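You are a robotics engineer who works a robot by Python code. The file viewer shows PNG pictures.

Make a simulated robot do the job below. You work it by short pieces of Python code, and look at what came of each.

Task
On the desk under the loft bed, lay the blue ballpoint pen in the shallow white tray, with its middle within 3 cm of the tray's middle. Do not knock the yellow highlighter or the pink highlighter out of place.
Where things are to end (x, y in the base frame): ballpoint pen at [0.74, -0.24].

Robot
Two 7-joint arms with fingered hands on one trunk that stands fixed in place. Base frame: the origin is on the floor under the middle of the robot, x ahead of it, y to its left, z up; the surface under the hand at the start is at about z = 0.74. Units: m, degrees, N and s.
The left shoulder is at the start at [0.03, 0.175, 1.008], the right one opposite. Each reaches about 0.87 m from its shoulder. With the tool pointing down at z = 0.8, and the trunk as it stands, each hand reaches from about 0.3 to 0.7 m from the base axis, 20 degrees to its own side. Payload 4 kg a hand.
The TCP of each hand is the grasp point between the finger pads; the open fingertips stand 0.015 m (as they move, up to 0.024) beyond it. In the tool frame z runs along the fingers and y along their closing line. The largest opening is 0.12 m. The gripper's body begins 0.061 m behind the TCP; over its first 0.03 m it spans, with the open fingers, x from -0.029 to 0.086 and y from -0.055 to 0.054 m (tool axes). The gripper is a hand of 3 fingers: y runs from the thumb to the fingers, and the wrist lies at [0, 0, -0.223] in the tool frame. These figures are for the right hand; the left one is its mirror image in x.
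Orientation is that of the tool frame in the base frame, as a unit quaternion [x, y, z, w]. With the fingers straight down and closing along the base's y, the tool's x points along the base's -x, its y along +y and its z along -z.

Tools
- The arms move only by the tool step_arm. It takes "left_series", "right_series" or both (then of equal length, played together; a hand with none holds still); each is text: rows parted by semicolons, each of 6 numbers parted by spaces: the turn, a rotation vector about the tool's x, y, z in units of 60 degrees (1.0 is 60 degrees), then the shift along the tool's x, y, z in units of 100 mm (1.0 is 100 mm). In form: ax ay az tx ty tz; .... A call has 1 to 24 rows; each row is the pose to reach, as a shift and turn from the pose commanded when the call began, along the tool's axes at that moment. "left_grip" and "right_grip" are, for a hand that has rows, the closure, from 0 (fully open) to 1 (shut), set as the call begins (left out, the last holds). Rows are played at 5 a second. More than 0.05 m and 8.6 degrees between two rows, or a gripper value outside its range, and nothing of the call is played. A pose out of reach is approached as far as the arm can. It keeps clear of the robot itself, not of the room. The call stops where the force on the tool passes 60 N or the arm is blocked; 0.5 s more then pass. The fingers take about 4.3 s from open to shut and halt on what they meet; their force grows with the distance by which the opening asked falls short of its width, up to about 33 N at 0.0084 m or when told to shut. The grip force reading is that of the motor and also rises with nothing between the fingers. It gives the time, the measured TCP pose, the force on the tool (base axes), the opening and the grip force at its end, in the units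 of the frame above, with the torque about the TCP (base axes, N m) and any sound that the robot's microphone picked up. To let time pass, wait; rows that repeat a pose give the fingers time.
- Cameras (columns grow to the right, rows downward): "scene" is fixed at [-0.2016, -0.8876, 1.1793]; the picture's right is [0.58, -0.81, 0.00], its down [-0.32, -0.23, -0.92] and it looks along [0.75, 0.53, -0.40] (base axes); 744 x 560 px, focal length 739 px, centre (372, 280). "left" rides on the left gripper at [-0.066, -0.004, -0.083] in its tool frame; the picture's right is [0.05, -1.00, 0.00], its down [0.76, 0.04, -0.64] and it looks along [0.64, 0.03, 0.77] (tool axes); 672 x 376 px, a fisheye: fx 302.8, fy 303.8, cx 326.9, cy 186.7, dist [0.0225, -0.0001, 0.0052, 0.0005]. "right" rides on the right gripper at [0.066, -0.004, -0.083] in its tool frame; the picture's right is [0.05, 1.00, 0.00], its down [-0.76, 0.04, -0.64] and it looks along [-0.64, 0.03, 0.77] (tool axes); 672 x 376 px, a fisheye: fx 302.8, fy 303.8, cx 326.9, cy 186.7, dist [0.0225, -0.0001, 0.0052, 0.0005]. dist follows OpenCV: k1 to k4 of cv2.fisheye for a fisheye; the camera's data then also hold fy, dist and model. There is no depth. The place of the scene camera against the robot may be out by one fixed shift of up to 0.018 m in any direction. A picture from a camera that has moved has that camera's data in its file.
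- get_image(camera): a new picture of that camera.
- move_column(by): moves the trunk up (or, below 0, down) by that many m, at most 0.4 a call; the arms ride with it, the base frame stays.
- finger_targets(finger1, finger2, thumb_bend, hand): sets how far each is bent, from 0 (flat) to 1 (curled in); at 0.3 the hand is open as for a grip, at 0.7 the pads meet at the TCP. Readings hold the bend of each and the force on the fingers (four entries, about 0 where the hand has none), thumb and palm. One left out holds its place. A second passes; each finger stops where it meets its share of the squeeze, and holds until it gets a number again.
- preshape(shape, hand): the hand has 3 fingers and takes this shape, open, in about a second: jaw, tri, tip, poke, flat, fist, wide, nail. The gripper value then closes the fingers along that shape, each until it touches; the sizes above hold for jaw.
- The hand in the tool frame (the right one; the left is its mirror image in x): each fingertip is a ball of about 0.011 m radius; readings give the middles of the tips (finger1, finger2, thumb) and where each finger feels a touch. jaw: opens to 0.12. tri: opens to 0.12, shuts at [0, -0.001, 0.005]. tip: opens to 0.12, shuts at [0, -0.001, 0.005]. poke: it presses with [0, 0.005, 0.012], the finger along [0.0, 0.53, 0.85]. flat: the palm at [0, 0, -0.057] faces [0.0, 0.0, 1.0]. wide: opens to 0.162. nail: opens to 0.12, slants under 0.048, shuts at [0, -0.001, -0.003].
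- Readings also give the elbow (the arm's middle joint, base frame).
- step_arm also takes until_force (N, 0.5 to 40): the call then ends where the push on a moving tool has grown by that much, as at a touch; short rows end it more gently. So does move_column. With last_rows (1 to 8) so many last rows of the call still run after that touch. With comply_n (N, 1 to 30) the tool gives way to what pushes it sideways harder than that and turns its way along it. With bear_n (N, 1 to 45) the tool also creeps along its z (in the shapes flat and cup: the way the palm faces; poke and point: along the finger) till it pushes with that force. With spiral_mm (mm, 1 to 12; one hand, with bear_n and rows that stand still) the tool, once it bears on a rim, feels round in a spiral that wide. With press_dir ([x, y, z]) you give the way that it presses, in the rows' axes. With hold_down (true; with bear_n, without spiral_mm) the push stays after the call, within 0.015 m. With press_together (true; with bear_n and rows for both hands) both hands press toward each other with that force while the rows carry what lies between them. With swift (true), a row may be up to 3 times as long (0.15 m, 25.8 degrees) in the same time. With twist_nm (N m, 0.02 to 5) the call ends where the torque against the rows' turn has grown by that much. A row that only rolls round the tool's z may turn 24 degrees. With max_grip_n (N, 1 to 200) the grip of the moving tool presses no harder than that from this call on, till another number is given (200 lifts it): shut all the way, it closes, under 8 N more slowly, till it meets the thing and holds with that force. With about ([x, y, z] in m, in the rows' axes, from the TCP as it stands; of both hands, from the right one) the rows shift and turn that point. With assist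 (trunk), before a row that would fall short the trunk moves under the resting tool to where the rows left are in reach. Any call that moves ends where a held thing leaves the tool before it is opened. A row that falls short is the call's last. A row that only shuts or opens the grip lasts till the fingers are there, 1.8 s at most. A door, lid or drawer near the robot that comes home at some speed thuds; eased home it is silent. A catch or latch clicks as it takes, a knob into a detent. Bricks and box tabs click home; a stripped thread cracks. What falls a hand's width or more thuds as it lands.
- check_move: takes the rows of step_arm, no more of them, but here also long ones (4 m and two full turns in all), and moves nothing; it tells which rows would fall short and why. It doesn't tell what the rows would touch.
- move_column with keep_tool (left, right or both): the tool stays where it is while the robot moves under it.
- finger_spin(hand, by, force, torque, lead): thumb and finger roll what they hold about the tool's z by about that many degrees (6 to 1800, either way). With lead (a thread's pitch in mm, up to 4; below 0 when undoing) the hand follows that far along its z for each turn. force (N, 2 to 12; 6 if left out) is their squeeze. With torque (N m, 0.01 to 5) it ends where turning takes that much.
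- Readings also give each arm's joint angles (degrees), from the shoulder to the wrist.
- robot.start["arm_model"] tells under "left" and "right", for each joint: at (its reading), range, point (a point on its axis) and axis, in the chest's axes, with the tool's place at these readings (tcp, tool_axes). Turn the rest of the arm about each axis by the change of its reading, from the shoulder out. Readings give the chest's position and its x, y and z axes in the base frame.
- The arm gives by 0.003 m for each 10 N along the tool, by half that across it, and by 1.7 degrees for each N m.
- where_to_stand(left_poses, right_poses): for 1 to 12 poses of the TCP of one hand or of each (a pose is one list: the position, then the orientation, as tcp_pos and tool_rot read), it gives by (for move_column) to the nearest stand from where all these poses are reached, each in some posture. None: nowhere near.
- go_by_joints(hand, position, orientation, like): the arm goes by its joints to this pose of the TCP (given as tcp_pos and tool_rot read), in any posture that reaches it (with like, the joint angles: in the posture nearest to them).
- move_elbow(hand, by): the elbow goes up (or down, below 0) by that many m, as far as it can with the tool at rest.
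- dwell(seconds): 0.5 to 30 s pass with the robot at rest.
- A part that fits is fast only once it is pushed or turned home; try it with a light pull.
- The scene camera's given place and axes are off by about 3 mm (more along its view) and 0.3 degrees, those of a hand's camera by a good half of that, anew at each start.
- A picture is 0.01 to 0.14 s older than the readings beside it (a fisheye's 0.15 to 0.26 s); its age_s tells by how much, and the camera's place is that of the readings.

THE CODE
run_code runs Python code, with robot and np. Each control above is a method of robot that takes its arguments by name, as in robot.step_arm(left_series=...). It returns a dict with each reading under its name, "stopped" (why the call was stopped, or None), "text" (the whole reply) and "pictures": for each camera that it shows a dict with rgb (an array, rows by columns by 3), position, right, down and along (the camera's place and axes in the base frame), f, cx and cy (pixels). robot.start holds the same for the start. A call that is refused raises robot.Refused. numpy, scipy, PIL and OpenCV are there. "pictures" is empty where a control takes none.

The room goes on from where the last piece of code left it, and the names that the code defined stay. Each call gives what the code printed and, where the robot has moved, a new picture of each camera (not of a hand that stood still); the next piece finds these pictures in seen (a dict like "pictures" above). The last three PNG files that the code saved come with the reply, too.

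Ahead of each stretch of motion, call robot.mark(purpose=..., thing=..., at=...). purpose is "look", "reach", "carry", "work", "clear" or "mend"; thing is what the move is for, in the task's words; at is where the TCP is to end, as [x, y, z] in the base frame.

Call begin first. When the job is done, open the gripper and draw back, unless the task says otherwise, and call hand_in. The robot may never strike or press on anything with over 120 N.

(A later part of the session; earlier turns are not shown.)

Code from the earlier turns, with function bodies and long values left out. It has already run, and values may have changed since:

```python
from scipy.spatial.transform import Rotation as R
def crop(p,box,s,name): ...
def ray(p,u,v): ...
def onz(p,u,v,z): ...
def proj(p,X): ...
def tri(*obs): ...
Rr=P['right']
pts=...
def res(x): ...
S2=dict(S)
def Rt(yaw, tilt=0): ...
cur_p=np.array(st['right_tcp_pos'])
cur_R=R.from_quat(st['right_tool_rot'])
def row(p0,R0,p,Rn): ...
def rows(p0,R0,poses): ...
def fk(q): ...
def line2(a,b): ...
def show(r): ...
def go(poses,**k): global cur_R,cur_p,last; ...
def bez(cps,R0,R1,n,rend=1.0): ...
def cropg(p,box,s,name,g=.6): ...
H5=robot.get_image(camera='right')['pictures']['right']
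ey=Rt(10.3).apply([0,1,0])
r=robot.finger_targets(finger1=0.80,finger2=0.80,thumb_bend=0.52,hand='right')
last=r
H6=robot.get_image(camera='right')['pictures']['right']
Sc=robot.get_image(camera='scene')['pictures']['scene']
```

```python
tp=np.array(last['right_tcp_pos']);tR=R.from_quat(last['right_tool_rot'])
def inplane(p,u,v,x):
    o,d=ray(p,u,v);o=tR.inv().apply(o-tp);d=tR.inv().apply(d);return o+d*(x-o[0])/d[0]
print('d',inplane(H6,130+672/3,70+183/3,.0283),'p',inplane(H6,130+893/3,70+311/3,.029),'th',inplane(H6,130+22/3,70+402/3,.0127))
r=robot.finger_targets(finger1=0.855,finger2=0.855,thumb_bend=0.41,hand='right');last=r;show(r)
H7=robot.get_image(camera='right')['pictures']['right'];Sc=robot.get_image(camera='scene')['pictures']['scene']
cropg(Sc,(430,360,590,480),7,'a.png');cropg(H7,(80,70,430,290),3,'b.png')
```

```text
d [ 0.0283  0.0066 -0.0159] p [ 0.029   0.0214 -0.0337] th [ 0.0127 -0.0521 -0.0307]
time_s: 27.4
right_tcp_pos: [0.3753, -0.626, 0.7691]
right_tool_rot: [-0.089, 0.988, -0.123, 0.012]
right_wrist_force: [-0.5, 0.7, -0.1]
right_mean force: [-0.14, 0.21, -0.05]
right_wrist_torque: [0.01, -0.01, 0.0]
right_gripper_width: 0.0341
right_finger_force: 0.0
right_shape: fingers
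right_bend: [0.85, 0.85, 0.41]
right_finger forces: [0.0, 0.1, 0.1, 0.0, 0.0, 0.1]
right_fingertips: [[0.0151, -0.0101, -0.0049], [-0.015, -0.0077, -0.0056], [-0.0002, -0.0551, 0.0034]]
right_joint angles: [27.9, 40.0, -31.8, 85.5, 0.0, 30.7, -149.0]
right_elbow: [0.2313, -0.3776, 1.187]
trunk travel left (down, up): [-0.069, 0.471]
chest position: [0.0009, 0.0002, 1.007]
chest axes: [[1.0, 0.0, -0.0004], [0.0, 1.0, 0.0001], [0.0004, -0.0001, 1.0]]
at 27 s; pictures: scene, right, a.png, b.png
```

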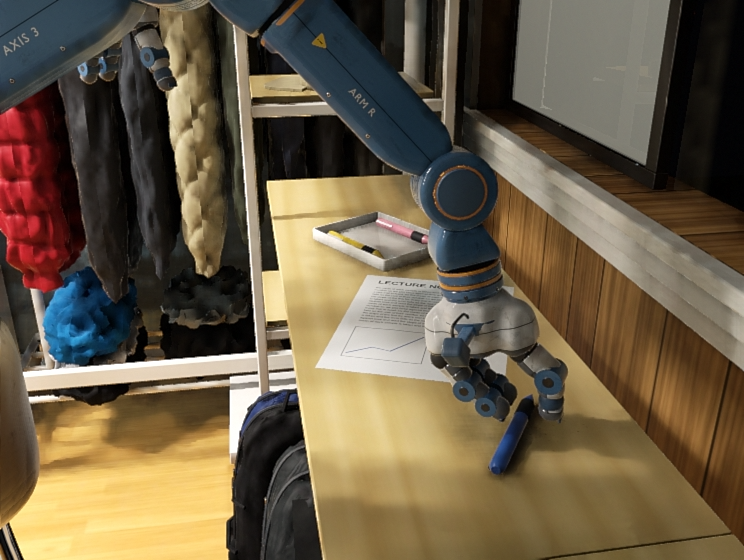

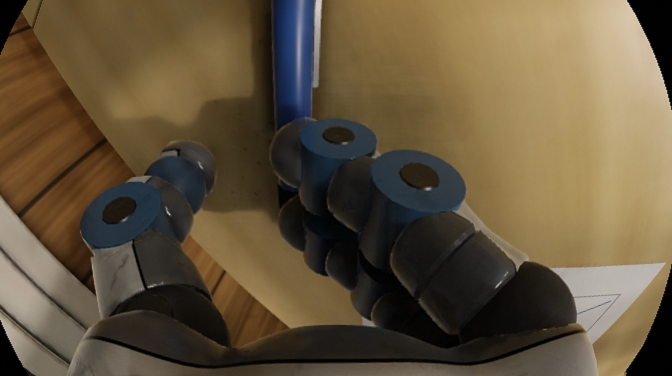

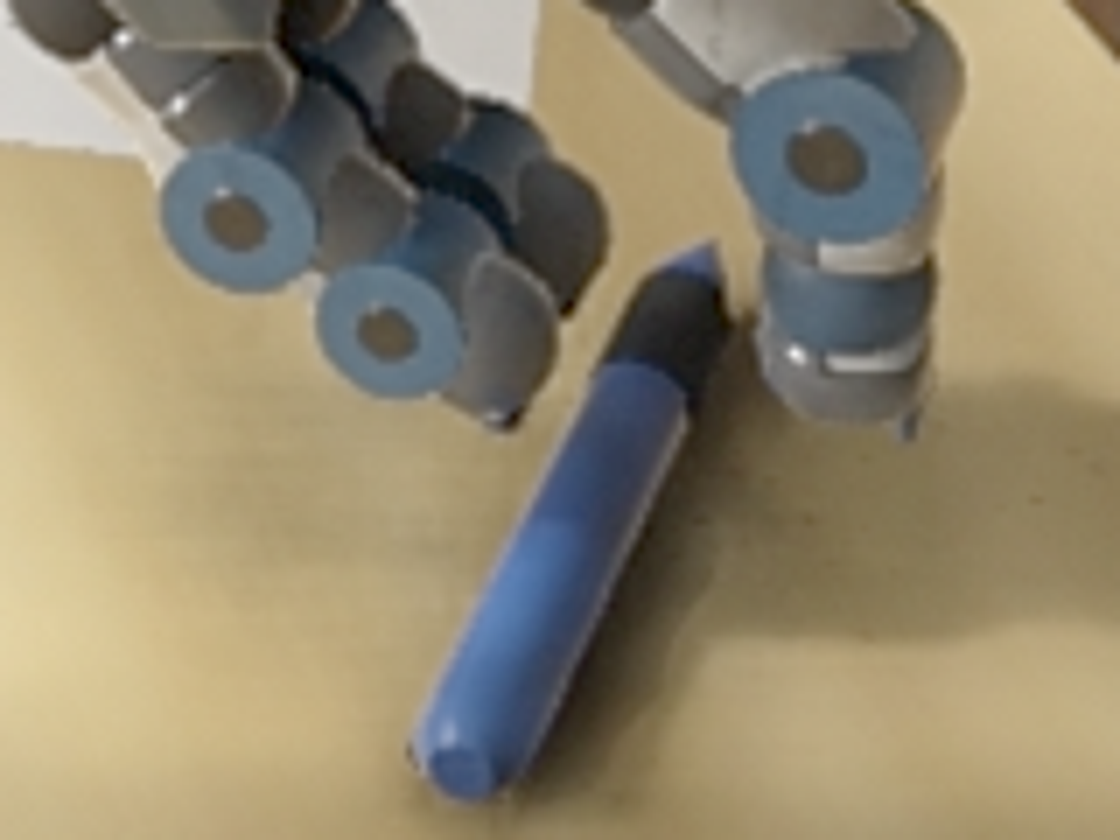

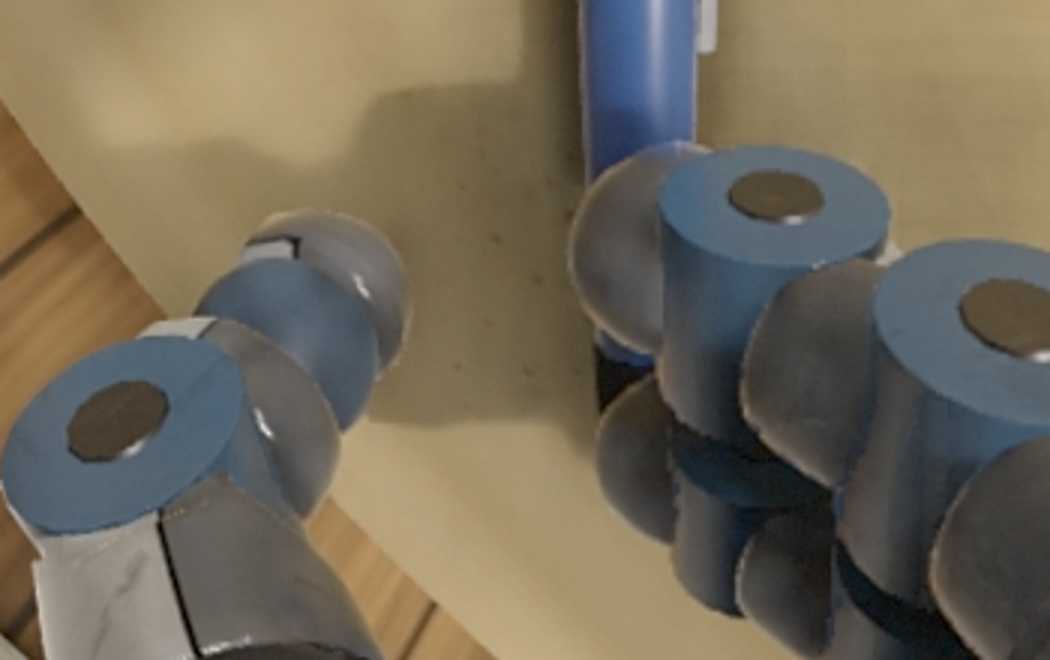

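```python
print('d',inplane(H7,80+776/3,70+196/3,.0283),'p',inplane(H7,419,176,.029),'th',inplane(H7,80+117/3,70+421/3,.0127))
r=robot.finger_targets(finger1=0.895,finger2=0.895,hand='right');last=r;show(r)
H8=robot.get_image(camera='right')['pictures']['right'];Sc=robot.get_image(camera='scene')['pictures']['scene']
cropg(Sc,(430,360,590,480),7,'a.png');cropg(H8,(130,70,480,290),3,'b.png')
im=H6['rgb'].astype(int)
for v in (5,40,80,105):
    m=np.where(im[v,255:316,2]>im[v,255:316,0]+8)[0]+255
    a,b=onz(H6,m[0],v+.5,.7475),onz(H6,m[-1]+1,v+.5,.7475);print(v,(a+b)/2,np.linalg.norm(a-b))
print(onz(H6,297,248,.7475))
```

```text
d [ 0.0283  0.0025 -0.0186] p [ 0.029   0.0191 -0.0347] th [ 0.0127 -0.057  -0.0336]
time_s: 28.3
right_tcp_pos: [0.3753, -0.626, 0.7691]
right_tool_rot: [-0.089, 0.988, -0.123, 0.012]
right_wrist_force: [-0.6, 0.5, 0.3]
right_mean force: [0.19, -0.01, 0.24]
right_wrist_torque: [-0.02, 0.03, 0.0]
right_gripper_width: 0.0318
right_finger_force: 0.1
right_shape: fingers
right_bend: [0.89, 0.89, 0.41]
right_finger forces: [0.1, 0.0, 0.0, 0.0, 0.0, 0.1]
right_fingertips: [[0.0153, -0.0131, -0.0098], [-0.0155, -0.012, -0.0094], [-0.0002, -0.0551, 0.0034]]
right_joint angles: [27.9, 40.0, -31.8, 85.5, 0.0, 30.7, -149.0]
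right_elbow: [0.2313, -0.3776, 1.187]
trunk travel left (down, up): [-0.069, 0.471]
chest position: [0.0009, 0.0002, 1.007]
chest axes: [[1.0, 0.0, -0.0004], [0.0, 1.0, 0.0001], [0.0004, -0.0001, 1.0]]
5 [ 0.3252 -0.6544  0.7475] 0.015245691324574262
40 [ 0.3378 -0.6521  0.7475] 0.014792179449505125
80 [ 0.353  -0.649   0.7475] 0.015320834644433562
105 [ 0.3634 -0.6473  0.7475] 0.014804376565302733
[ 0.4495 -0.6308  0.7475]
at 28 s; pictures: scene, a.png, b.png
```

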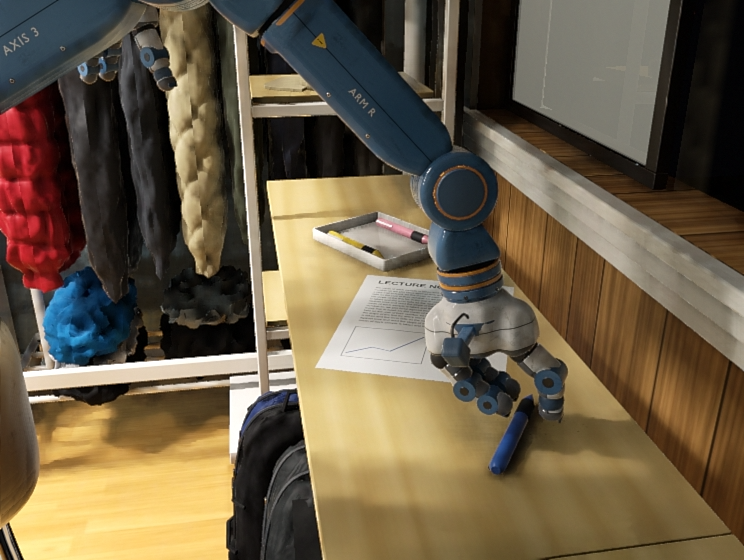

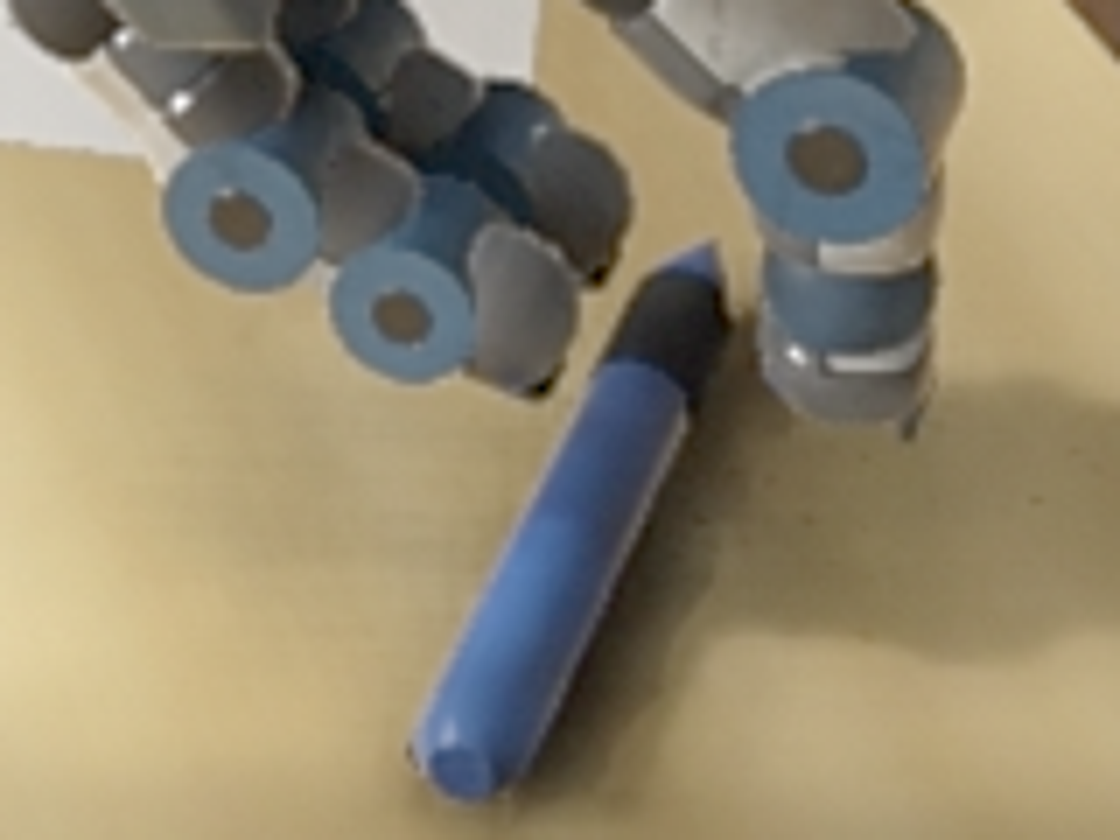

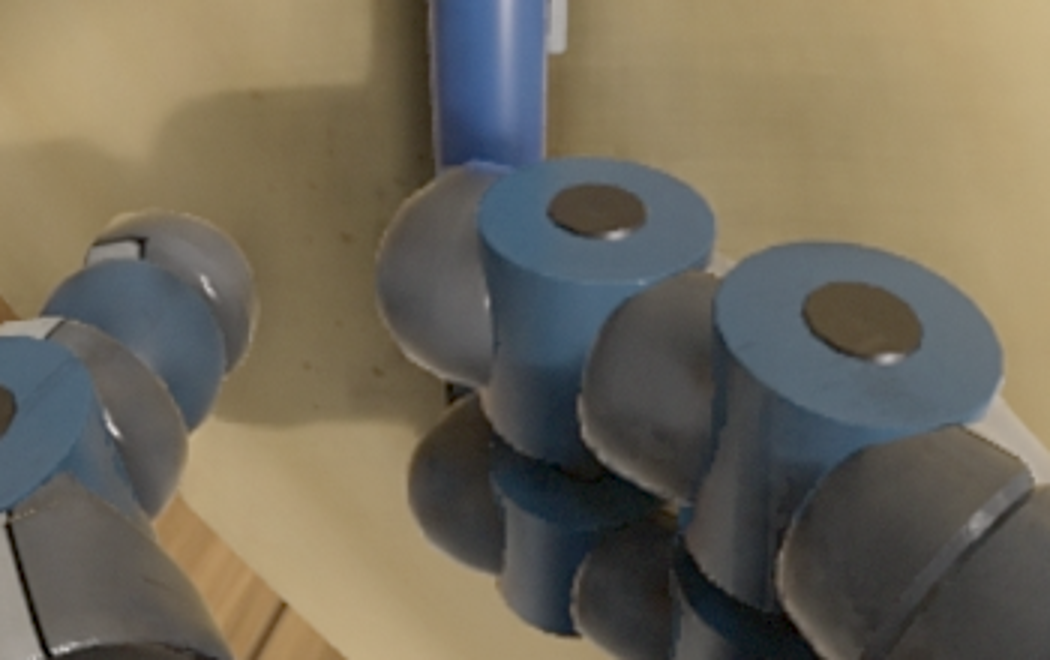

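```python
print('d',inplane(H8,130+597/3,70+211/3,.0283),'p',inplane(H8,130+862/3,70+321/3,.029))
ey=Rt(10.7).apply([0,1,0]);ft=np.array([0,-.0126,-.0096]);pen=np.array([.380,-.6442,0])
def fp(z,t,off=.0185):
    Rn=Rt(10.7,t);return (pen+ey*off+[0,0,z]-Rn.apply(ft),Rn)
print(cur_p+cur_R.apply(ft),fp(.7515,25)[0])
robot.mark(purpose='mend',thing='blue ballpoint pen',at=[float(a) for a in fp(.7515,25)[0]])
r=go([fp(.778,17,.012),fp(.773,21,.017),fp(.766,24),fp(.760,25),fp(.756,25),fp(.7535,25),fp(.752,25),fp(.7505,25),fp(.749,25)],until_force=3,max_grip_n=8)
```

```text
d [ 0.0283  0.0001 -0.0212] p [ 0.029   0.0186 -0.035 ]
[ 0.3764 -0.6354  0.782 ] [ 0.3752 -0.6188  0.7375]
time_s: 31.0
right_tcp_pos: [0.3752, -0.6173, 0.738]
right_tool_rot: [-0.088, 0.972, -0.216, 0.018]
right_wrist_force: [0.1, -2.2, 2.1]
right_wrist_torque: [0.04, 0.01, 0.05]
right_gripper_width: 0.0315
right_finger_force: 1.5
right_shape: fingers
right_bend: [0.89, 0.89, 0.41]
right_finger forces: [1.3, 1.5, 0.1, 0.0, 0.1, 0.1]
right_fingertips: [[0.0153, -0.0131, -0.0098], [-0.0146, -0.0134, -0.0104], [-0.0002, -0.0551, 0.0034]]
right_touch: [[0.0148, 0.0033, -0.0031], [-0.0153, 0.0031, -0.0039], -]
right_joint angles: [18.7, 45.2, -41.3, 95.1, -3.5, 11.7, -139.2]
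right_elbow: [0.2656, -0.345, 1.1749]
right joints allow a turn about the tool's z of: [360.0, -80.0]
trunk travel left (down, up): [-0.069, 0.471]
chest position: [0.0007, 0.0004, 1.007]
chest axes: [[1.0, 0.0, -0.0002], [0.0, 1.0, -0.0001], [0.0002, 0.0001, 1.0]]
stopped in row 9 (right hand): the force on the tool changed by as much as was asked; the commanded pose now lies on the row's line, as far along as the tool got
at 31 s; pictures: scene, right
```

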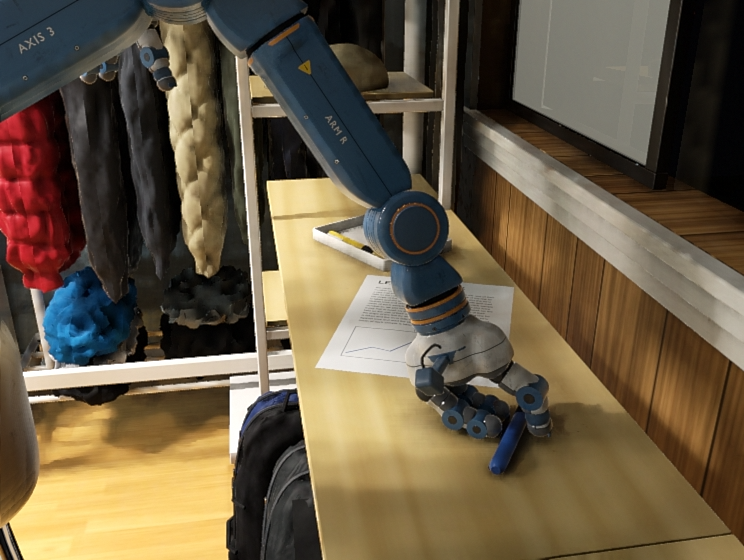

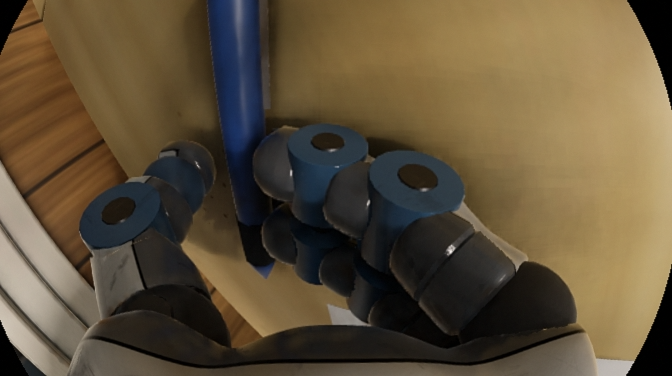

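```python
r=robot.finger_targets(thumb_bend=0.60,hand='right');last=r;show(r)
H9=robot.get_image(camera='right')['pictures']['right'];Sc=robot.get_image(camera='scene')['pictures']['scene']
cropg(Sc,(430,370,570,485),8,'a.png');cropg(H9,(130,70,400,290),4,'b.png')
```

```text
time_s: 32.2
right_tcp_pos: [0.3755, -0.6175, 0.7385]
right_tool_rot: [-0.089, 0.972, -0.216, 0.019]
right_wrist_force: [0.5, -1.3, 4.0]
right_mean force: [0.13, -0.63, 2.46]
right_wrist_torque: [0.01, 0.01, -0.01]
right_gripper_width: 0.0211
right_finger_force: 6.0
right_shape: fingers
right_bend: [0.89, 0.89, 0.52]
right_finger forces: [4.2, 3.9, 0.2, 0.0, 3.9, 0.1]
right_fingertips: [[0.0157, -0.0121, -0.0092], [-0.0153, -0.0119, -0.0086], [0.0006, -0.0405, 0.004]]
right_touch: [[0.0164, 0.0046, -0.0031], [-0.0154, -0.0187, 0.0003], [0.0002, -0.0311, 0.0047]]
right_joint angles: [18.7, 45.2, -41.4, 95.1, -3.5, 11.7, -139.2]
right_elbow: [0.2656, -0.345, 1.1749]
trunk travel left (down, up): [-0.069, 0.471]
chest position: [0.0007, 0.0004, 1.007]
chest axes: [[1.0, 0.0, -0.0002], [0.0, 1.0, -0.0002], [0.0002, 0.0002, 1.0]]
at 32 s; pictures: scene, right, a.png, b.png
```

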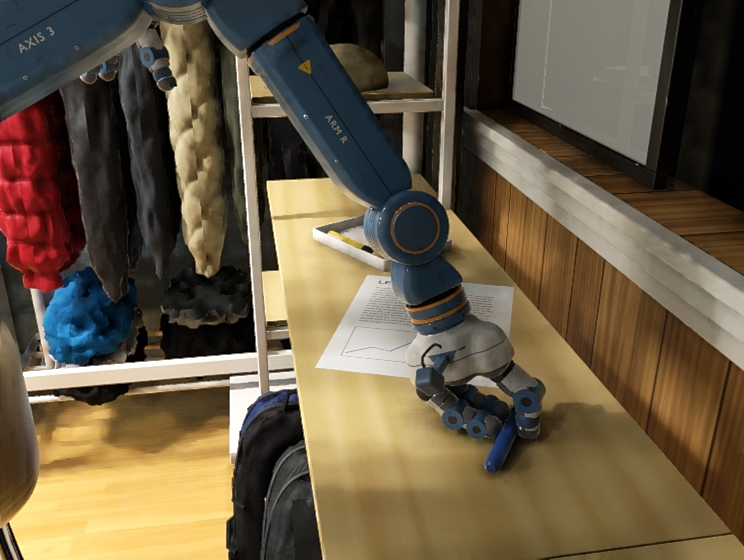

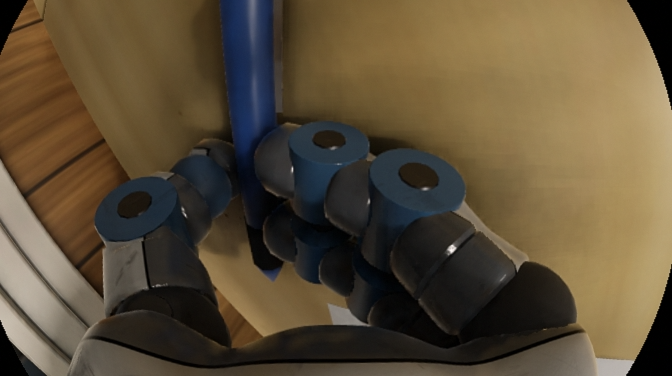

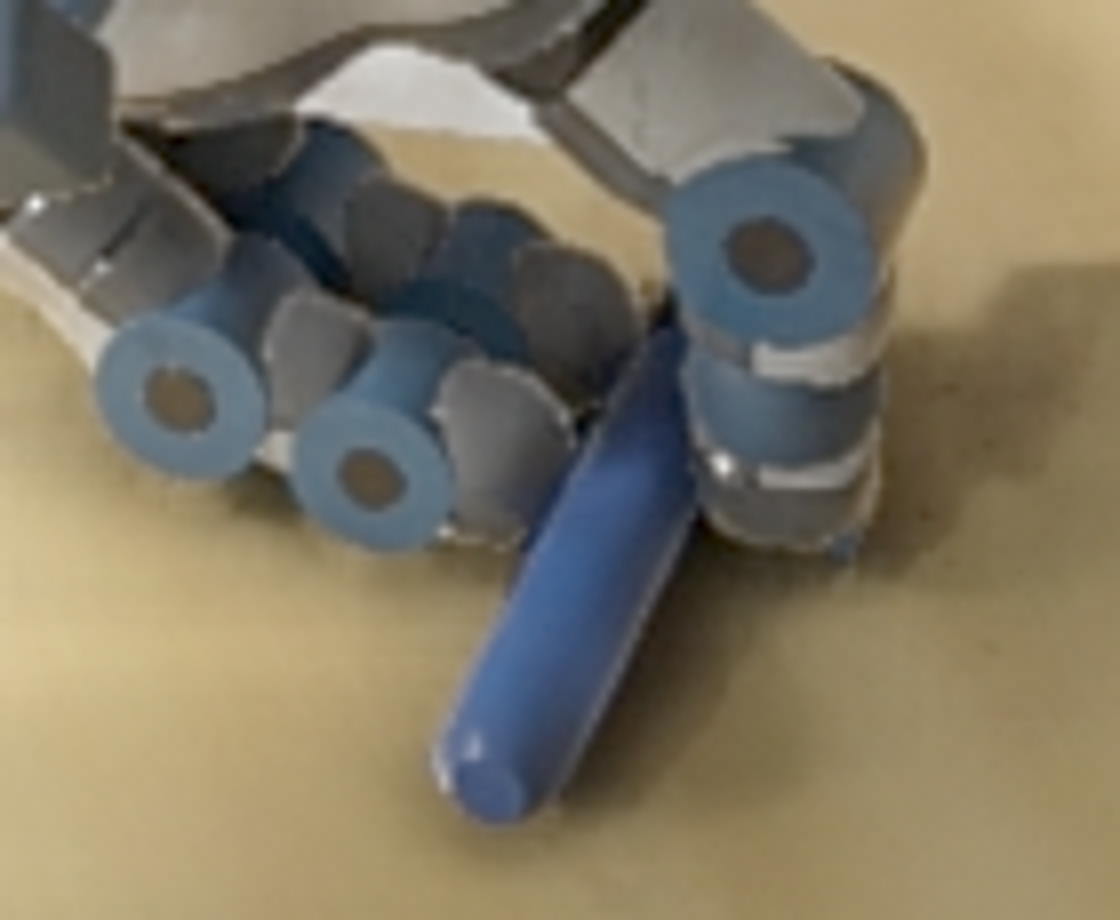

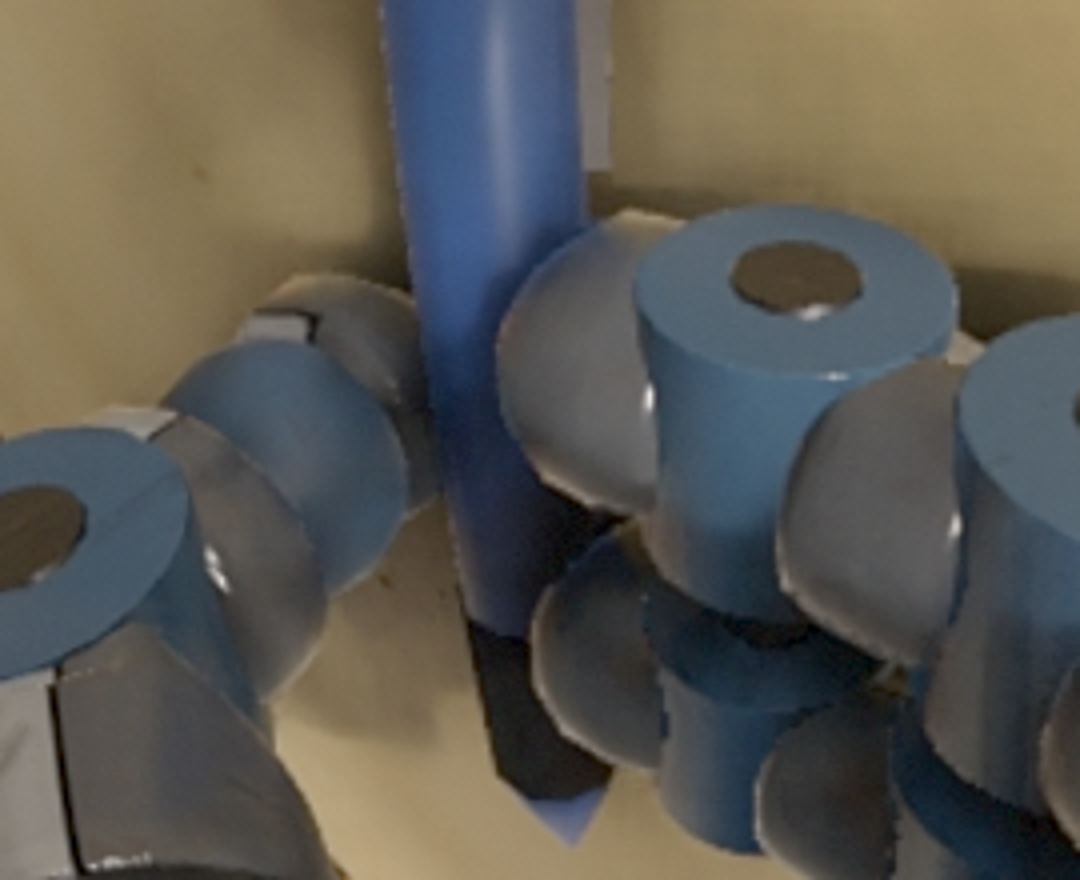

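```python
robot.mark(purpose='carry',thing='blue ballpoint pen',at=[0.376,-0.617,0.765])
r=go([(cur_p+[0,0,d],Rt(10.7,25)) for d in (.004,.010,.017,.023,.026)],max_grip_n=4)
H10=robot.get_image(camera='right')['pictures']['right'];Sc=robot.get_image(camera='scene')['pictures']['scene']
cropg(Sc,(430,350,570,465),8,'a.png');cropg(H10,(130,70,400,290),4,'b.png')
```

```text
time_s: 33.5
right_tcp_pos: [0.375, -0.6192, 0.7637]
right_tool_rot: [-0.092, 0.972, -0.214, 0.024]
right_wrist_force: [-0.6, -0.1, -0.6]
right_wrist_torque: [0.01, 0.03, -0.02]
right_gripper_width: 0.02
right_finger_force: 3.6
right_shape: fingers
right_bend: [0.88, 0.88, 0.53]
right_finger forces: [2.1, 1.6, 0.1, 0.1, 3.3, 0.0]
right_fingertips: [[0.0155, -0.0105, -0.0086], [-0.0152, -0.0108, -0.0079], [0.0009, -0.0399, 0.0052]]
right_touch: [[0.0142, -0.0166, 0.0026], [-0.0148, -0.0164, 0.002], [0.0, -0.0296, 0.005]]
right_joint angles: [17.8, 41.4, -41.5, 96.0, -5.0, 13.9, -139.9]
right_elbow: [0.2505, -0.3468, 1.1917]
right joints allow a turn about the tool's z of: [360.0, -80.0]
trunk travel left (down, up): [-0.069, 0.471]
chest position: [0.0008, 0.0002, 1.007]
chest axes: [[1.0, 0.0, -0.0003], [0.0, 1.0, 0.0001], [0.0003, -0.0001, 1.0]]
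at 34 s; pictures: scene, right, a.png, b.png
```

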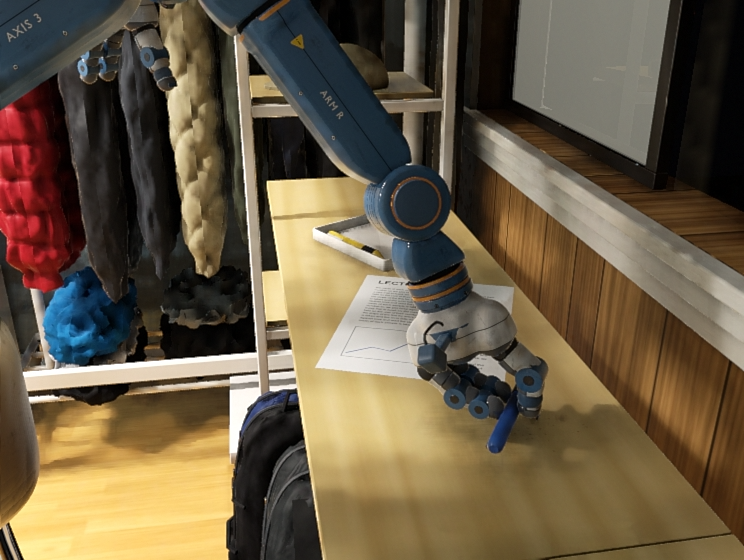

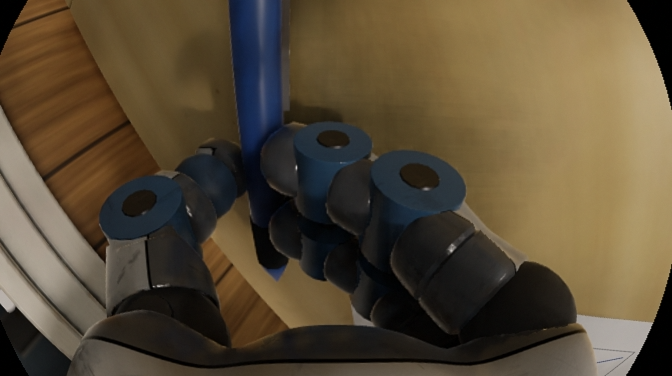

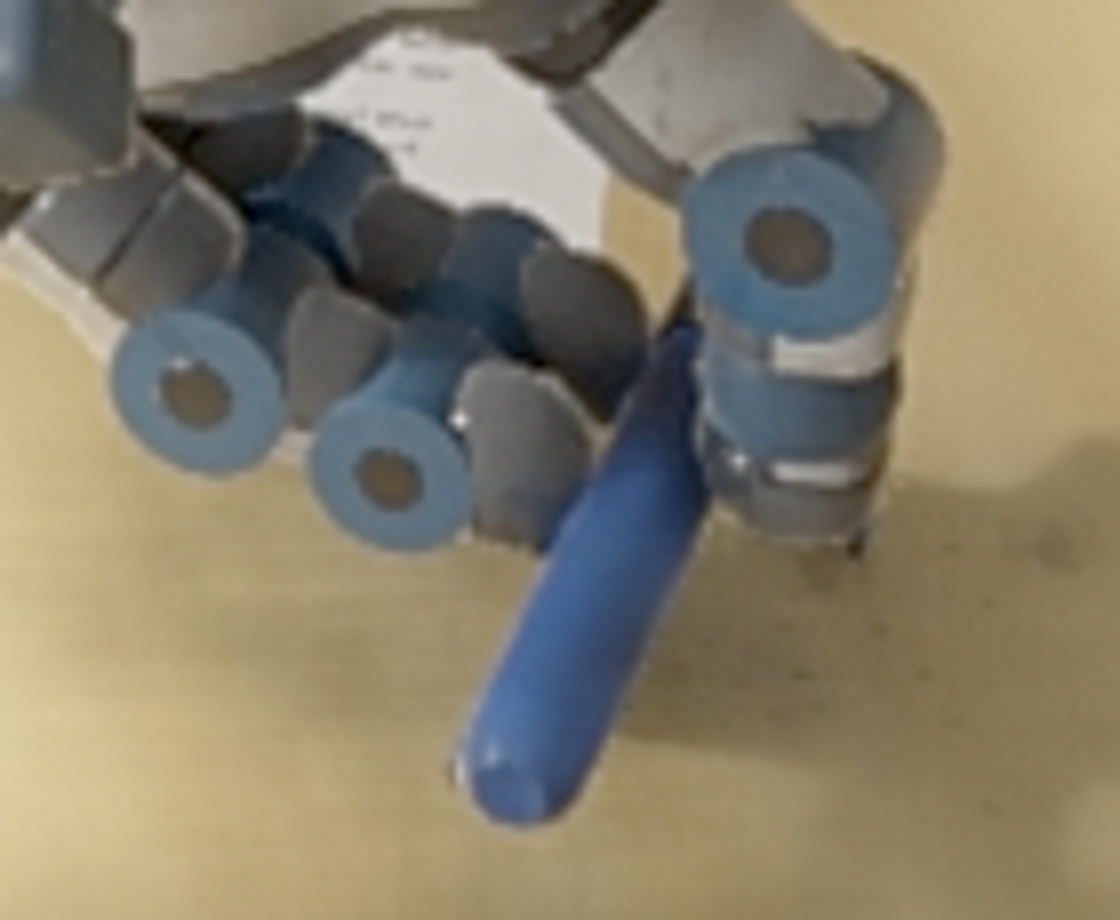

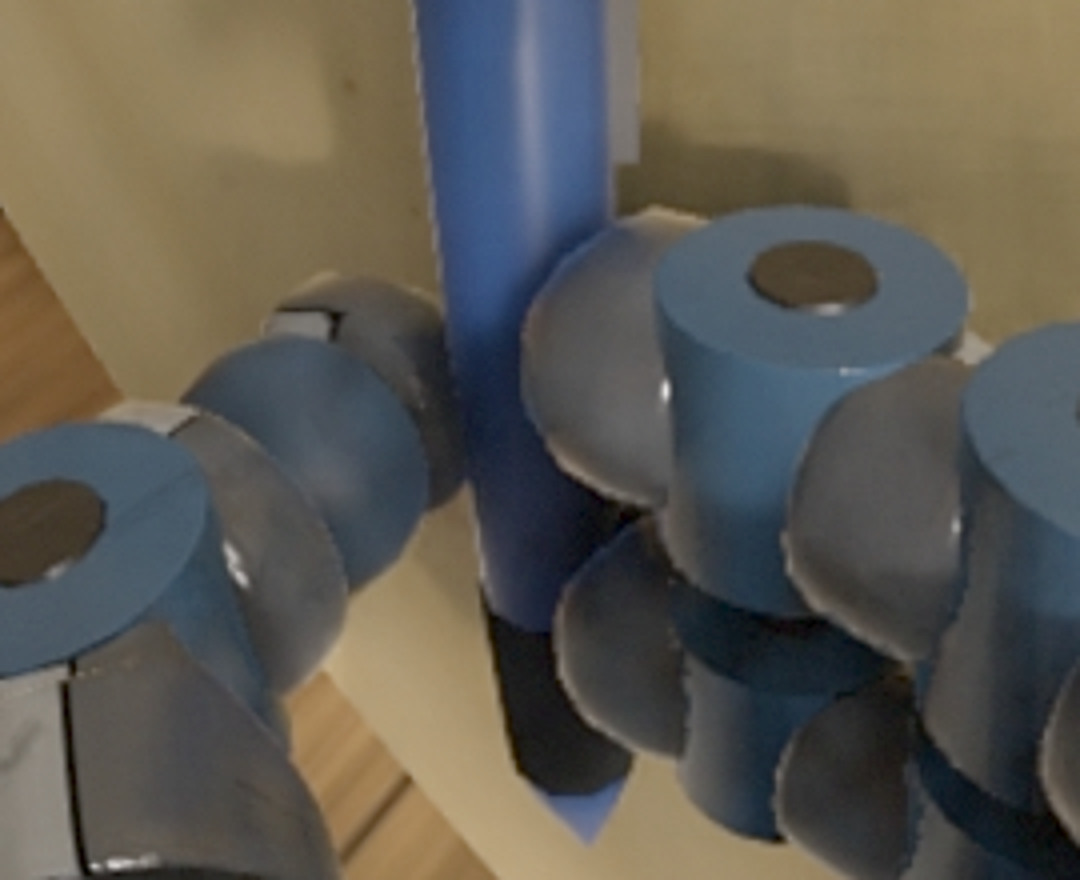

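```python
pc=np.array([0.001,-.023,.0035])
def tcp(ps): return [(np.array(p)-r.apply(pc),r) for p,r in ps]
p0=cur_p+cur_R.apply(pc);print(p0)
ps=tcp(bez([p0,[.50,-.52,.785],[.67,-.38,.80],[.738,-.237,.792]],cur_R,Rt(75,15.5),21,rend=.95))
print(np.linalg.norm(np.diff([p for p,_ in ps],axis=0),axis=1).max(),ps[-1][0])
end=tcp([([.7405,-.2375,.75],Rt(75,15))])
c=robot.check_move(right_series=rows(cur_p,cur_R,ps+end))['text'];print(c)
if c.startswith('every row'):
    robot.mark(purpose='carry',thing='blue ballpoint pen',at=[float(a) for a in end[0][0]])
    r=go(ps)
```

```text
[ 0.3784 -0.6394  0.7705]
0.03872730728216697 [ 0.7159 -0.2301  0.7892]
every row is in reach
right fingertips at the last pose, as now bent (base frame): [[0.721, -0.247, 0.759], [0.729, -0.218, 0.759], [0.756, -0.24, 0.754]]
time_s: 38.2
right_tcp_pos: [0.7154, -0.2299, 0.7896]
right_tool_rot: [-0.605, 0.785, -0.107, 0.083]
right_wrist_force: [0.4, 0.0, 0.5]
right_wrist_torque: [-0.02, 0.04, -0.03]
right_gripper_width: 0.02
right_finger_force: 3.5
right_shape: fingers
right_bend: [0.88, 0.88, 0.53]
right_finger forces: [2.2, 1.8, 0.1, 0.0, 3.3, 0.0]
right_fingertips: [[0.0155, -0.0105, -0.0086], [-0.0152, -0.0108, -0.0079], [0.0009, -0.0399, 0.0052]]
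right_touch: [[0.0149, -0.0172, 0.0023], [-0.0154, -0.0179, 0.0024], [-0.0005, -0.0304, 0.0052]]
right_joint angles: [-1.0, 71.0, -14.4, 38.8, -11.2, 54.5, -164.4]
right_elbow: [0.3559, -0.2042, 1.0765]
right joints allow a turn about the tool's z of: [350.0, -10.0]
trunk travel left (down, up): [-0.069, 0.471]
chest position: [0.001, 0.0003, 1.0068]
chest axes: [[1.0, 0.0, -0.0005], [0.0, 1.0, 0.0], [0.0005, 0.0, 1.0]]
at 38 s; pictures: scene, right
```

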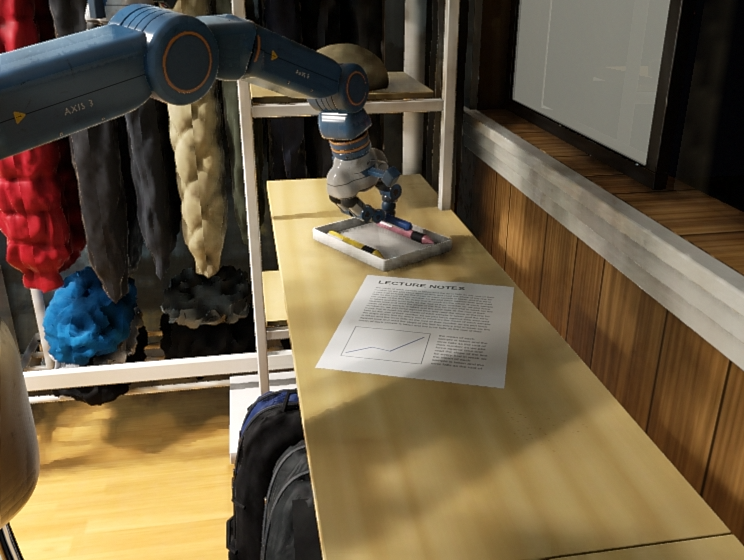

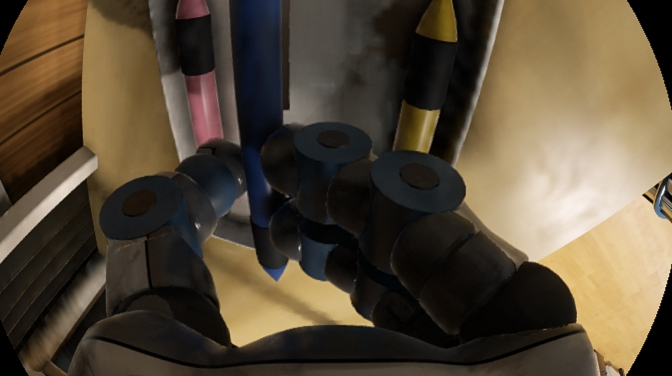

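```python
H11=robot.get_image(camera='right')['pictures']['right'];Sc=robot.get_image(camera='scene')['pictures']['scene']
C=np.array([.7355,-.236,0]);al=np.array([np.cos(np.radians(75)),np.sin(np.radians(75)),0]);ac=np.array([al[1],-al[0],0])
loc=lambda X:np.array([(X-C)@ac,(X-C)@al,X[2]])
for n,(u,v,z) in dict(yL=(402,100,.751),yR=(440,110,.751),y2L=(416,35,.751),y2R=(457,42,.751),y3=(414,148,.751),pL=(185,76,.751),pR=(215,71,.751),p2=(193,18,.751),p3=(208,138,.751),rimP=(149,5,.764),rimP2=(178,158,.764),rimY=(503,5,.764),rimY2=(457,165,.764),rimEnd=(232,241,.764)).items():print(n,loc(onz(H11,u,v,z)))
print('yellow band',tri((H11,421,105),(S2,300+380/6,190+345/6)),'pink band',tri((H11,200,73),(S2,300+678/6,190+267/6)))
for n,uv in dict(N=(508,425),R=(908,297),F=(467,130),L=(80,230)).items():print(n,loc(onz(S2,300+uv[0]/6,190+uv[1]/6,.765)))
for k in ('trayN','trayR','trayF'):print(k,loc(onz(Rr,*pts[k][1],.765)))
tp=np.array(last['right_tcp_pos']);tR=R.from_quat(last['right_tool_rot'])
print('pen',loc(tp+tR.apply(pc)),inplane(H11,277,282,-.0705))
cropg(Sc,(300,170,470,290),6,'a.png');cropg(H11,(100,0,540,300),3,'b.png')
```

```text
yL [-0.0423 -0.0185  0.751 ]
yR [-0.0585 -0.0178  0.751 ]
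y2L [-0.0431 -0.0459  0.751 ]
y2R [-0.0587 -0.0467  0.751 ]
y3 [-0.0519  0.0027  0.751 ]
pL [ 0.065  -0.0161  0.751 ]
pR [ 0.0453 -0.0199  0.751 ]
p2 [ 0.0552 -0.046   0.751 ]
p3 [0.0563 0.02   0.751 ]
rimP [ 0.0697 -0.0556  0.764 ]
rimP2 [0.0706 0.028  0.764 ]
rimY [-0.0689 -0.0648  0.764 ]
rimY2 [-0.0695 -0.0017  0.764 ]
rimEnd [0.0448 0.0889 0.764 ]
yellow band (array([ 0.6812, -0.242 ,  0.7587]), [np.float64(0.001682129330840485), np.float64(0.0016821293308405818)]) pink band (array([ 0.7785, -0.2697,  0.758 ]), [np.float64(0.0010703091934418862), np.float64(0.0010703091934419191)])
N [-0.0721 -0.0942  0.765 ]
R [ 0.07  -0.092  0.765]
F [0.0714 0.0932 0.765 ]
L [-0.0693  0.0928  0.765 ]
trayN [-0.0859 -0.0993  0.765 ]
trayR [ 0.0701 -0.0904  0.765 ]
trayF [0.0697 0.0895 0.765 ]
pen [ 0.0021 -0.0002  0.7924] [-0.0705 -0.021   0.0027]
at 38 s; pictures: a.png, b.png
```

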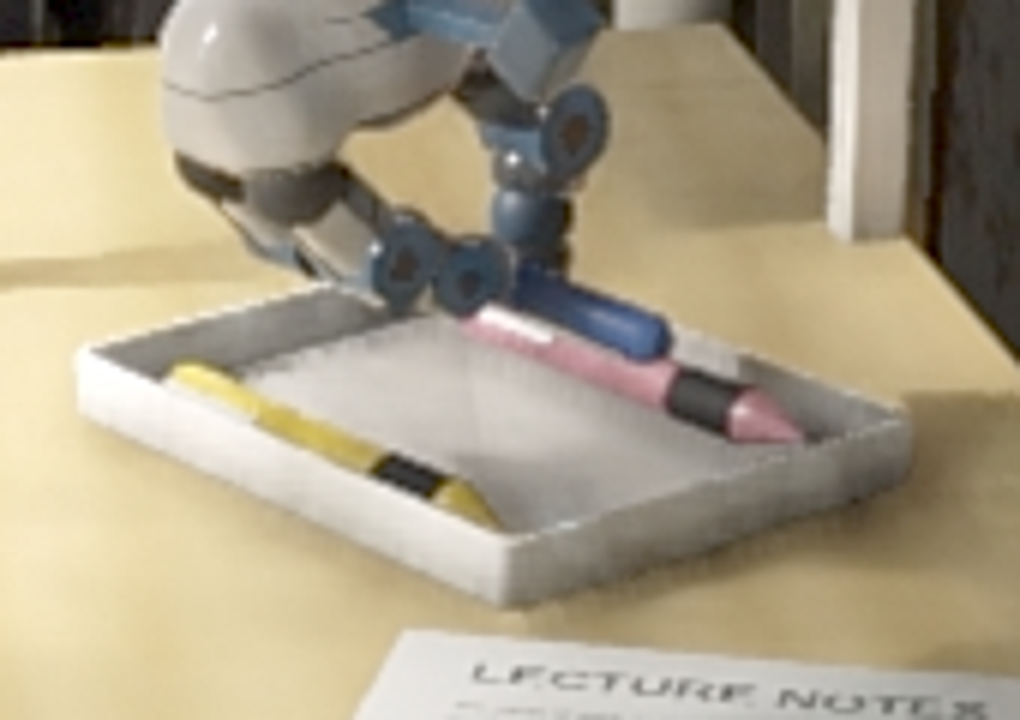

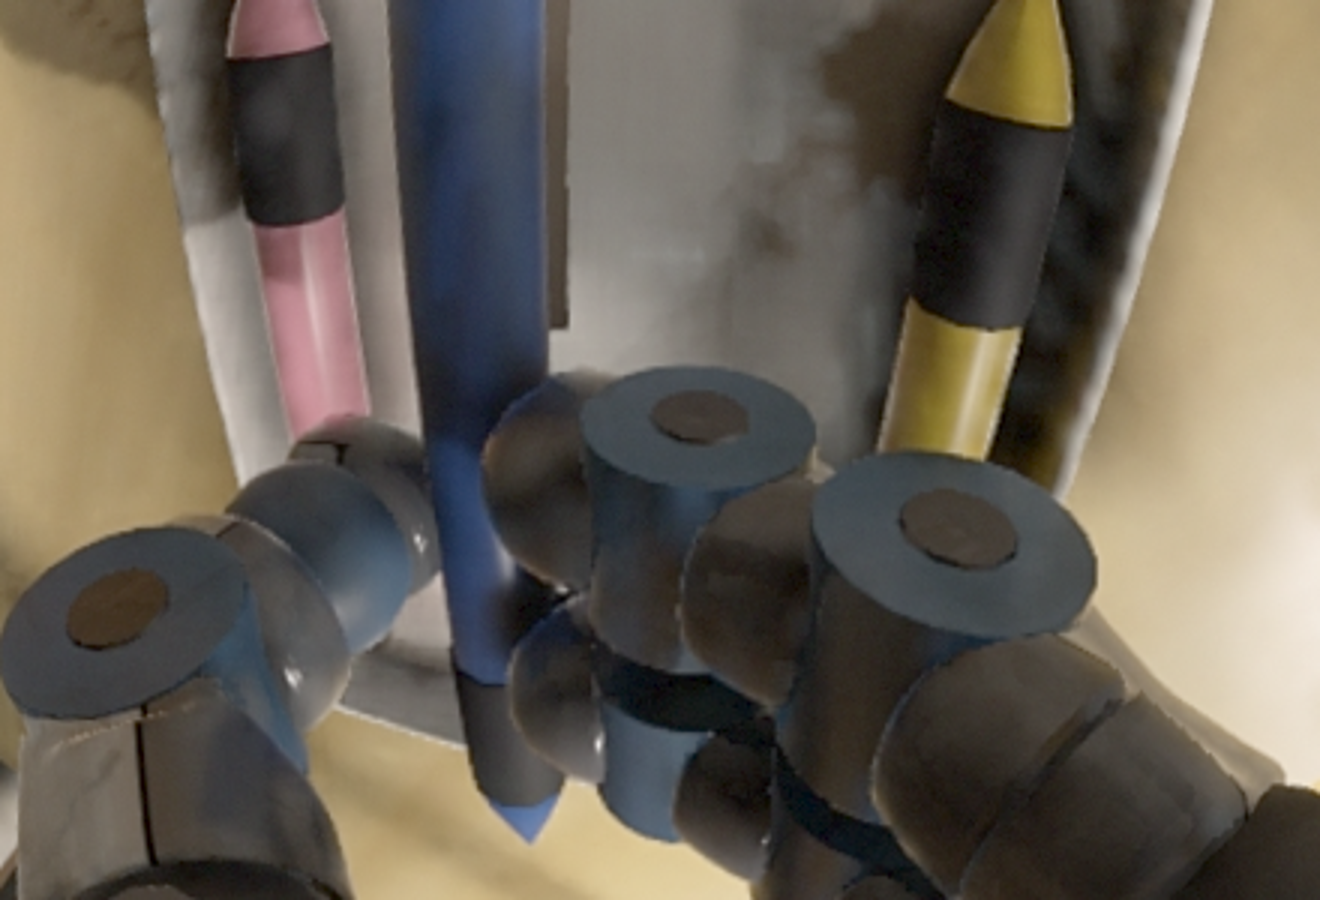

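```python
T=C+ac*.006
ps=tcp([(T+[0,0,z],Rt(75,t)) for z,t in ((.781,15.2),(.771,15),(.763,15),(.758,15),(.7555,15),(.7535,15),(.752,15))])
c=robot.check_move(right_series=rows(cur_p,cur_R,ps))['text'];print(c)
if c.startswith('every row'):
    r=go(ps,until_force=2)
    Sc=robot.get_image(camera='scene')['pictures']['scene'];cropg(Sc,(300,170,470,290),6,'a.png')
    print('pen',loc(np.array(last['right_tcp_pos'])+R.from_quat(last['right_tool_rot']).apply(pc)))
```

```text
every row is in reach
right fingertips at the last pose, as now bent (base frame): [[0.722, -0.247, 0.761], [0.73, -0.218, 0.761], [0.756, -0.241, 0.756]]
time_s: 40.4
right_tcp_pos: [0.7184, -0.231, 0.7502]
right_tool_rot: [-0.605, 0.785, -0.107, 0.083]
right_wrist_force: [1.3, 0.7, 0.2]
right_wrist_torque: [0.0, 0.0, -0.02]
right_gripper_width: 0.02
right_finger_force: 3.3
right_shape: fingers
right_bend: [0.88, 0.88, 0.53]
right_finger forces: [2.3, 1.8, 0.0, 0.1, 3.3, 0.0]
right_fingertips: [[0.0155, -0.0105, -0.0086], [-0.0152, -0.0108, -0.0079], [0.0009, -0.0399, 0.0052]]
right_touch: [[0.0152, -0.0166, 0.0024], [-0.0149, -0.0176, 0.0018], [-0.0002, -0.0299, 0.0043]]
right_joint angles: [0.8, 76.1, -13.9, 34.9, -11.4, 52.9, -164.5]
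right_elbow: [0.3611, -0.2028, 1.046]
right joints allow a turn about the tool's z of: [350.0, -10.0]
trunk travel left (down, up): [-0.069, 0.471]
chest position: [0.001, 0.0003, 1.0067]
chest axes: [[1.0, 0.0, -0.0005], [0.0, 1.0, 0.0], [0.0005, 0.0, 1.0]]
pen [ 0.0053 -0.0005  0.753 ]
at 40 s; pictures: scene, right, a.png
```

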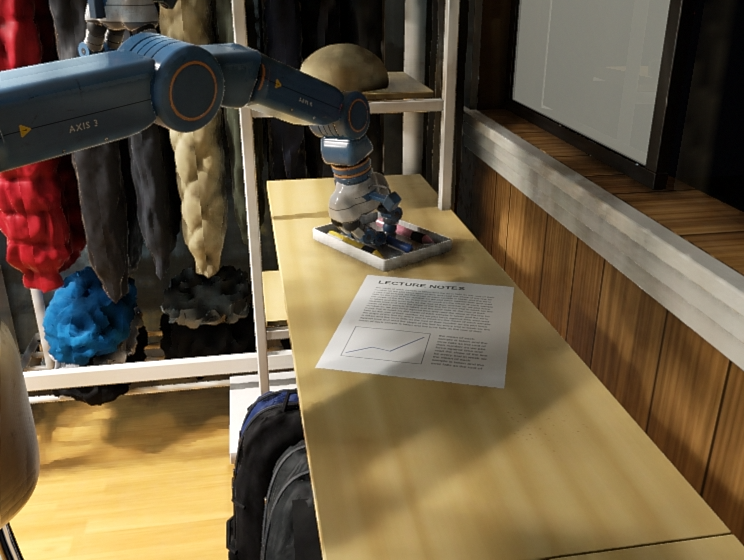

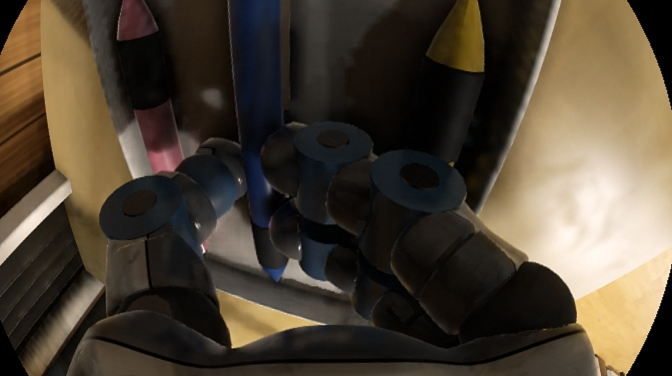

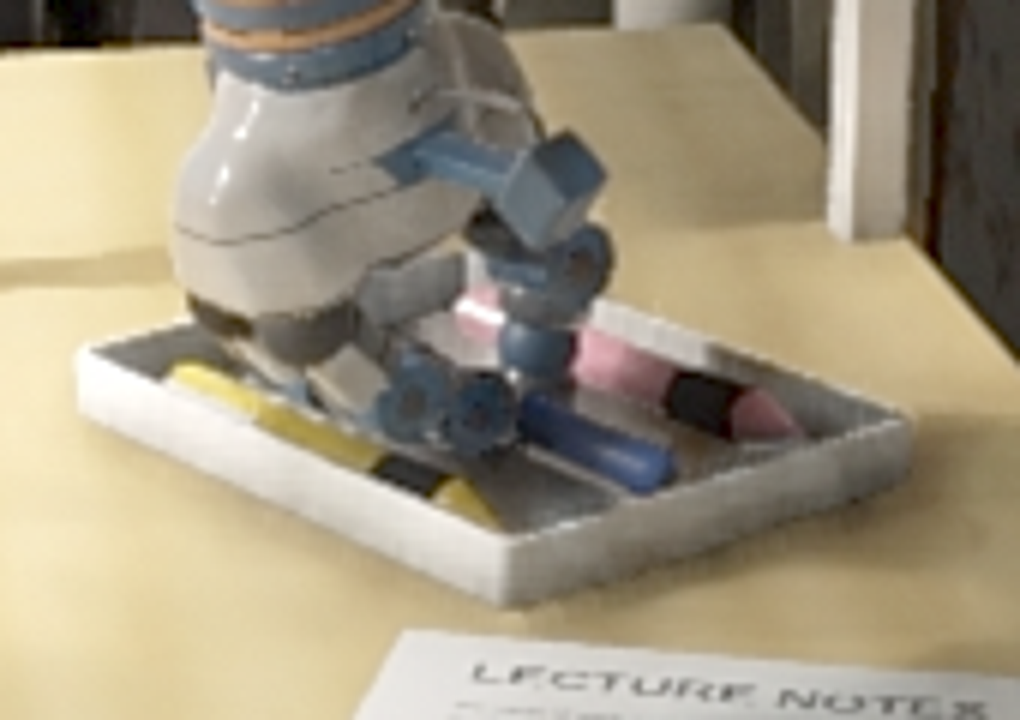

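```python
robot.mark(purpose='clear',thing='blue ballpoint pen',at=[0.62,-0.29,0.88])
r=robot.finger_targets(thumb_bend=0.465,hand='right');last=r;show(r)
H12=robot.get_image(camera='right')['pictures']['right'];Sc=robot.get_image(camera='scene')['pictures']['scene']
cropg(Sc,(300,170,470,290),6,'a.png');cropg(H12,(100,0,540,300),3,'b.png')
```

```text
time_s: 41.7
right_tcp_pos: [0.7182, -0.2311, 0.75]
right_tool_rot: [-0.605, 0.785, -0.107, 0.083]
right_wrist_force: [0.0, -0.5, 0.8]
right_mean force: [0.19, 0.2, 0.27]
right_wrist_torque: [-0.05, 0.03, 0.0]
right_gripper_width: 0.0254
right_finger_force: 0.0
right_shape: fingers
right_bend: [0.87, 0.88, 0.47]
right_finger forces: [0.0, 0.1, 0.0, 0.0, 0.0, 0.0]
right_fingertips: [[0.0147, -0.0122, -0.0083], [-0.0152, -0.0108, -0.0079], [0.0003, -0.0465, 0.0037]]
right_joint angles: [0.8, 76.1, -13.9, 34.9, -11.4, 52.9, -164.5]
right_elbow: [0.3611, -0.2028, 1.046]
trunk travel left (down, up): [-0.069, 0.471]
chest position: [0.001, 0.0003, 1.0068]
chest axes: [[1.0, 0.0, -0.0005], [0.0, 1.0, 0.0], [0.0005, 0.0, 1.0]]
at 42 s; pictures: scene, right, a.png, b.png
```

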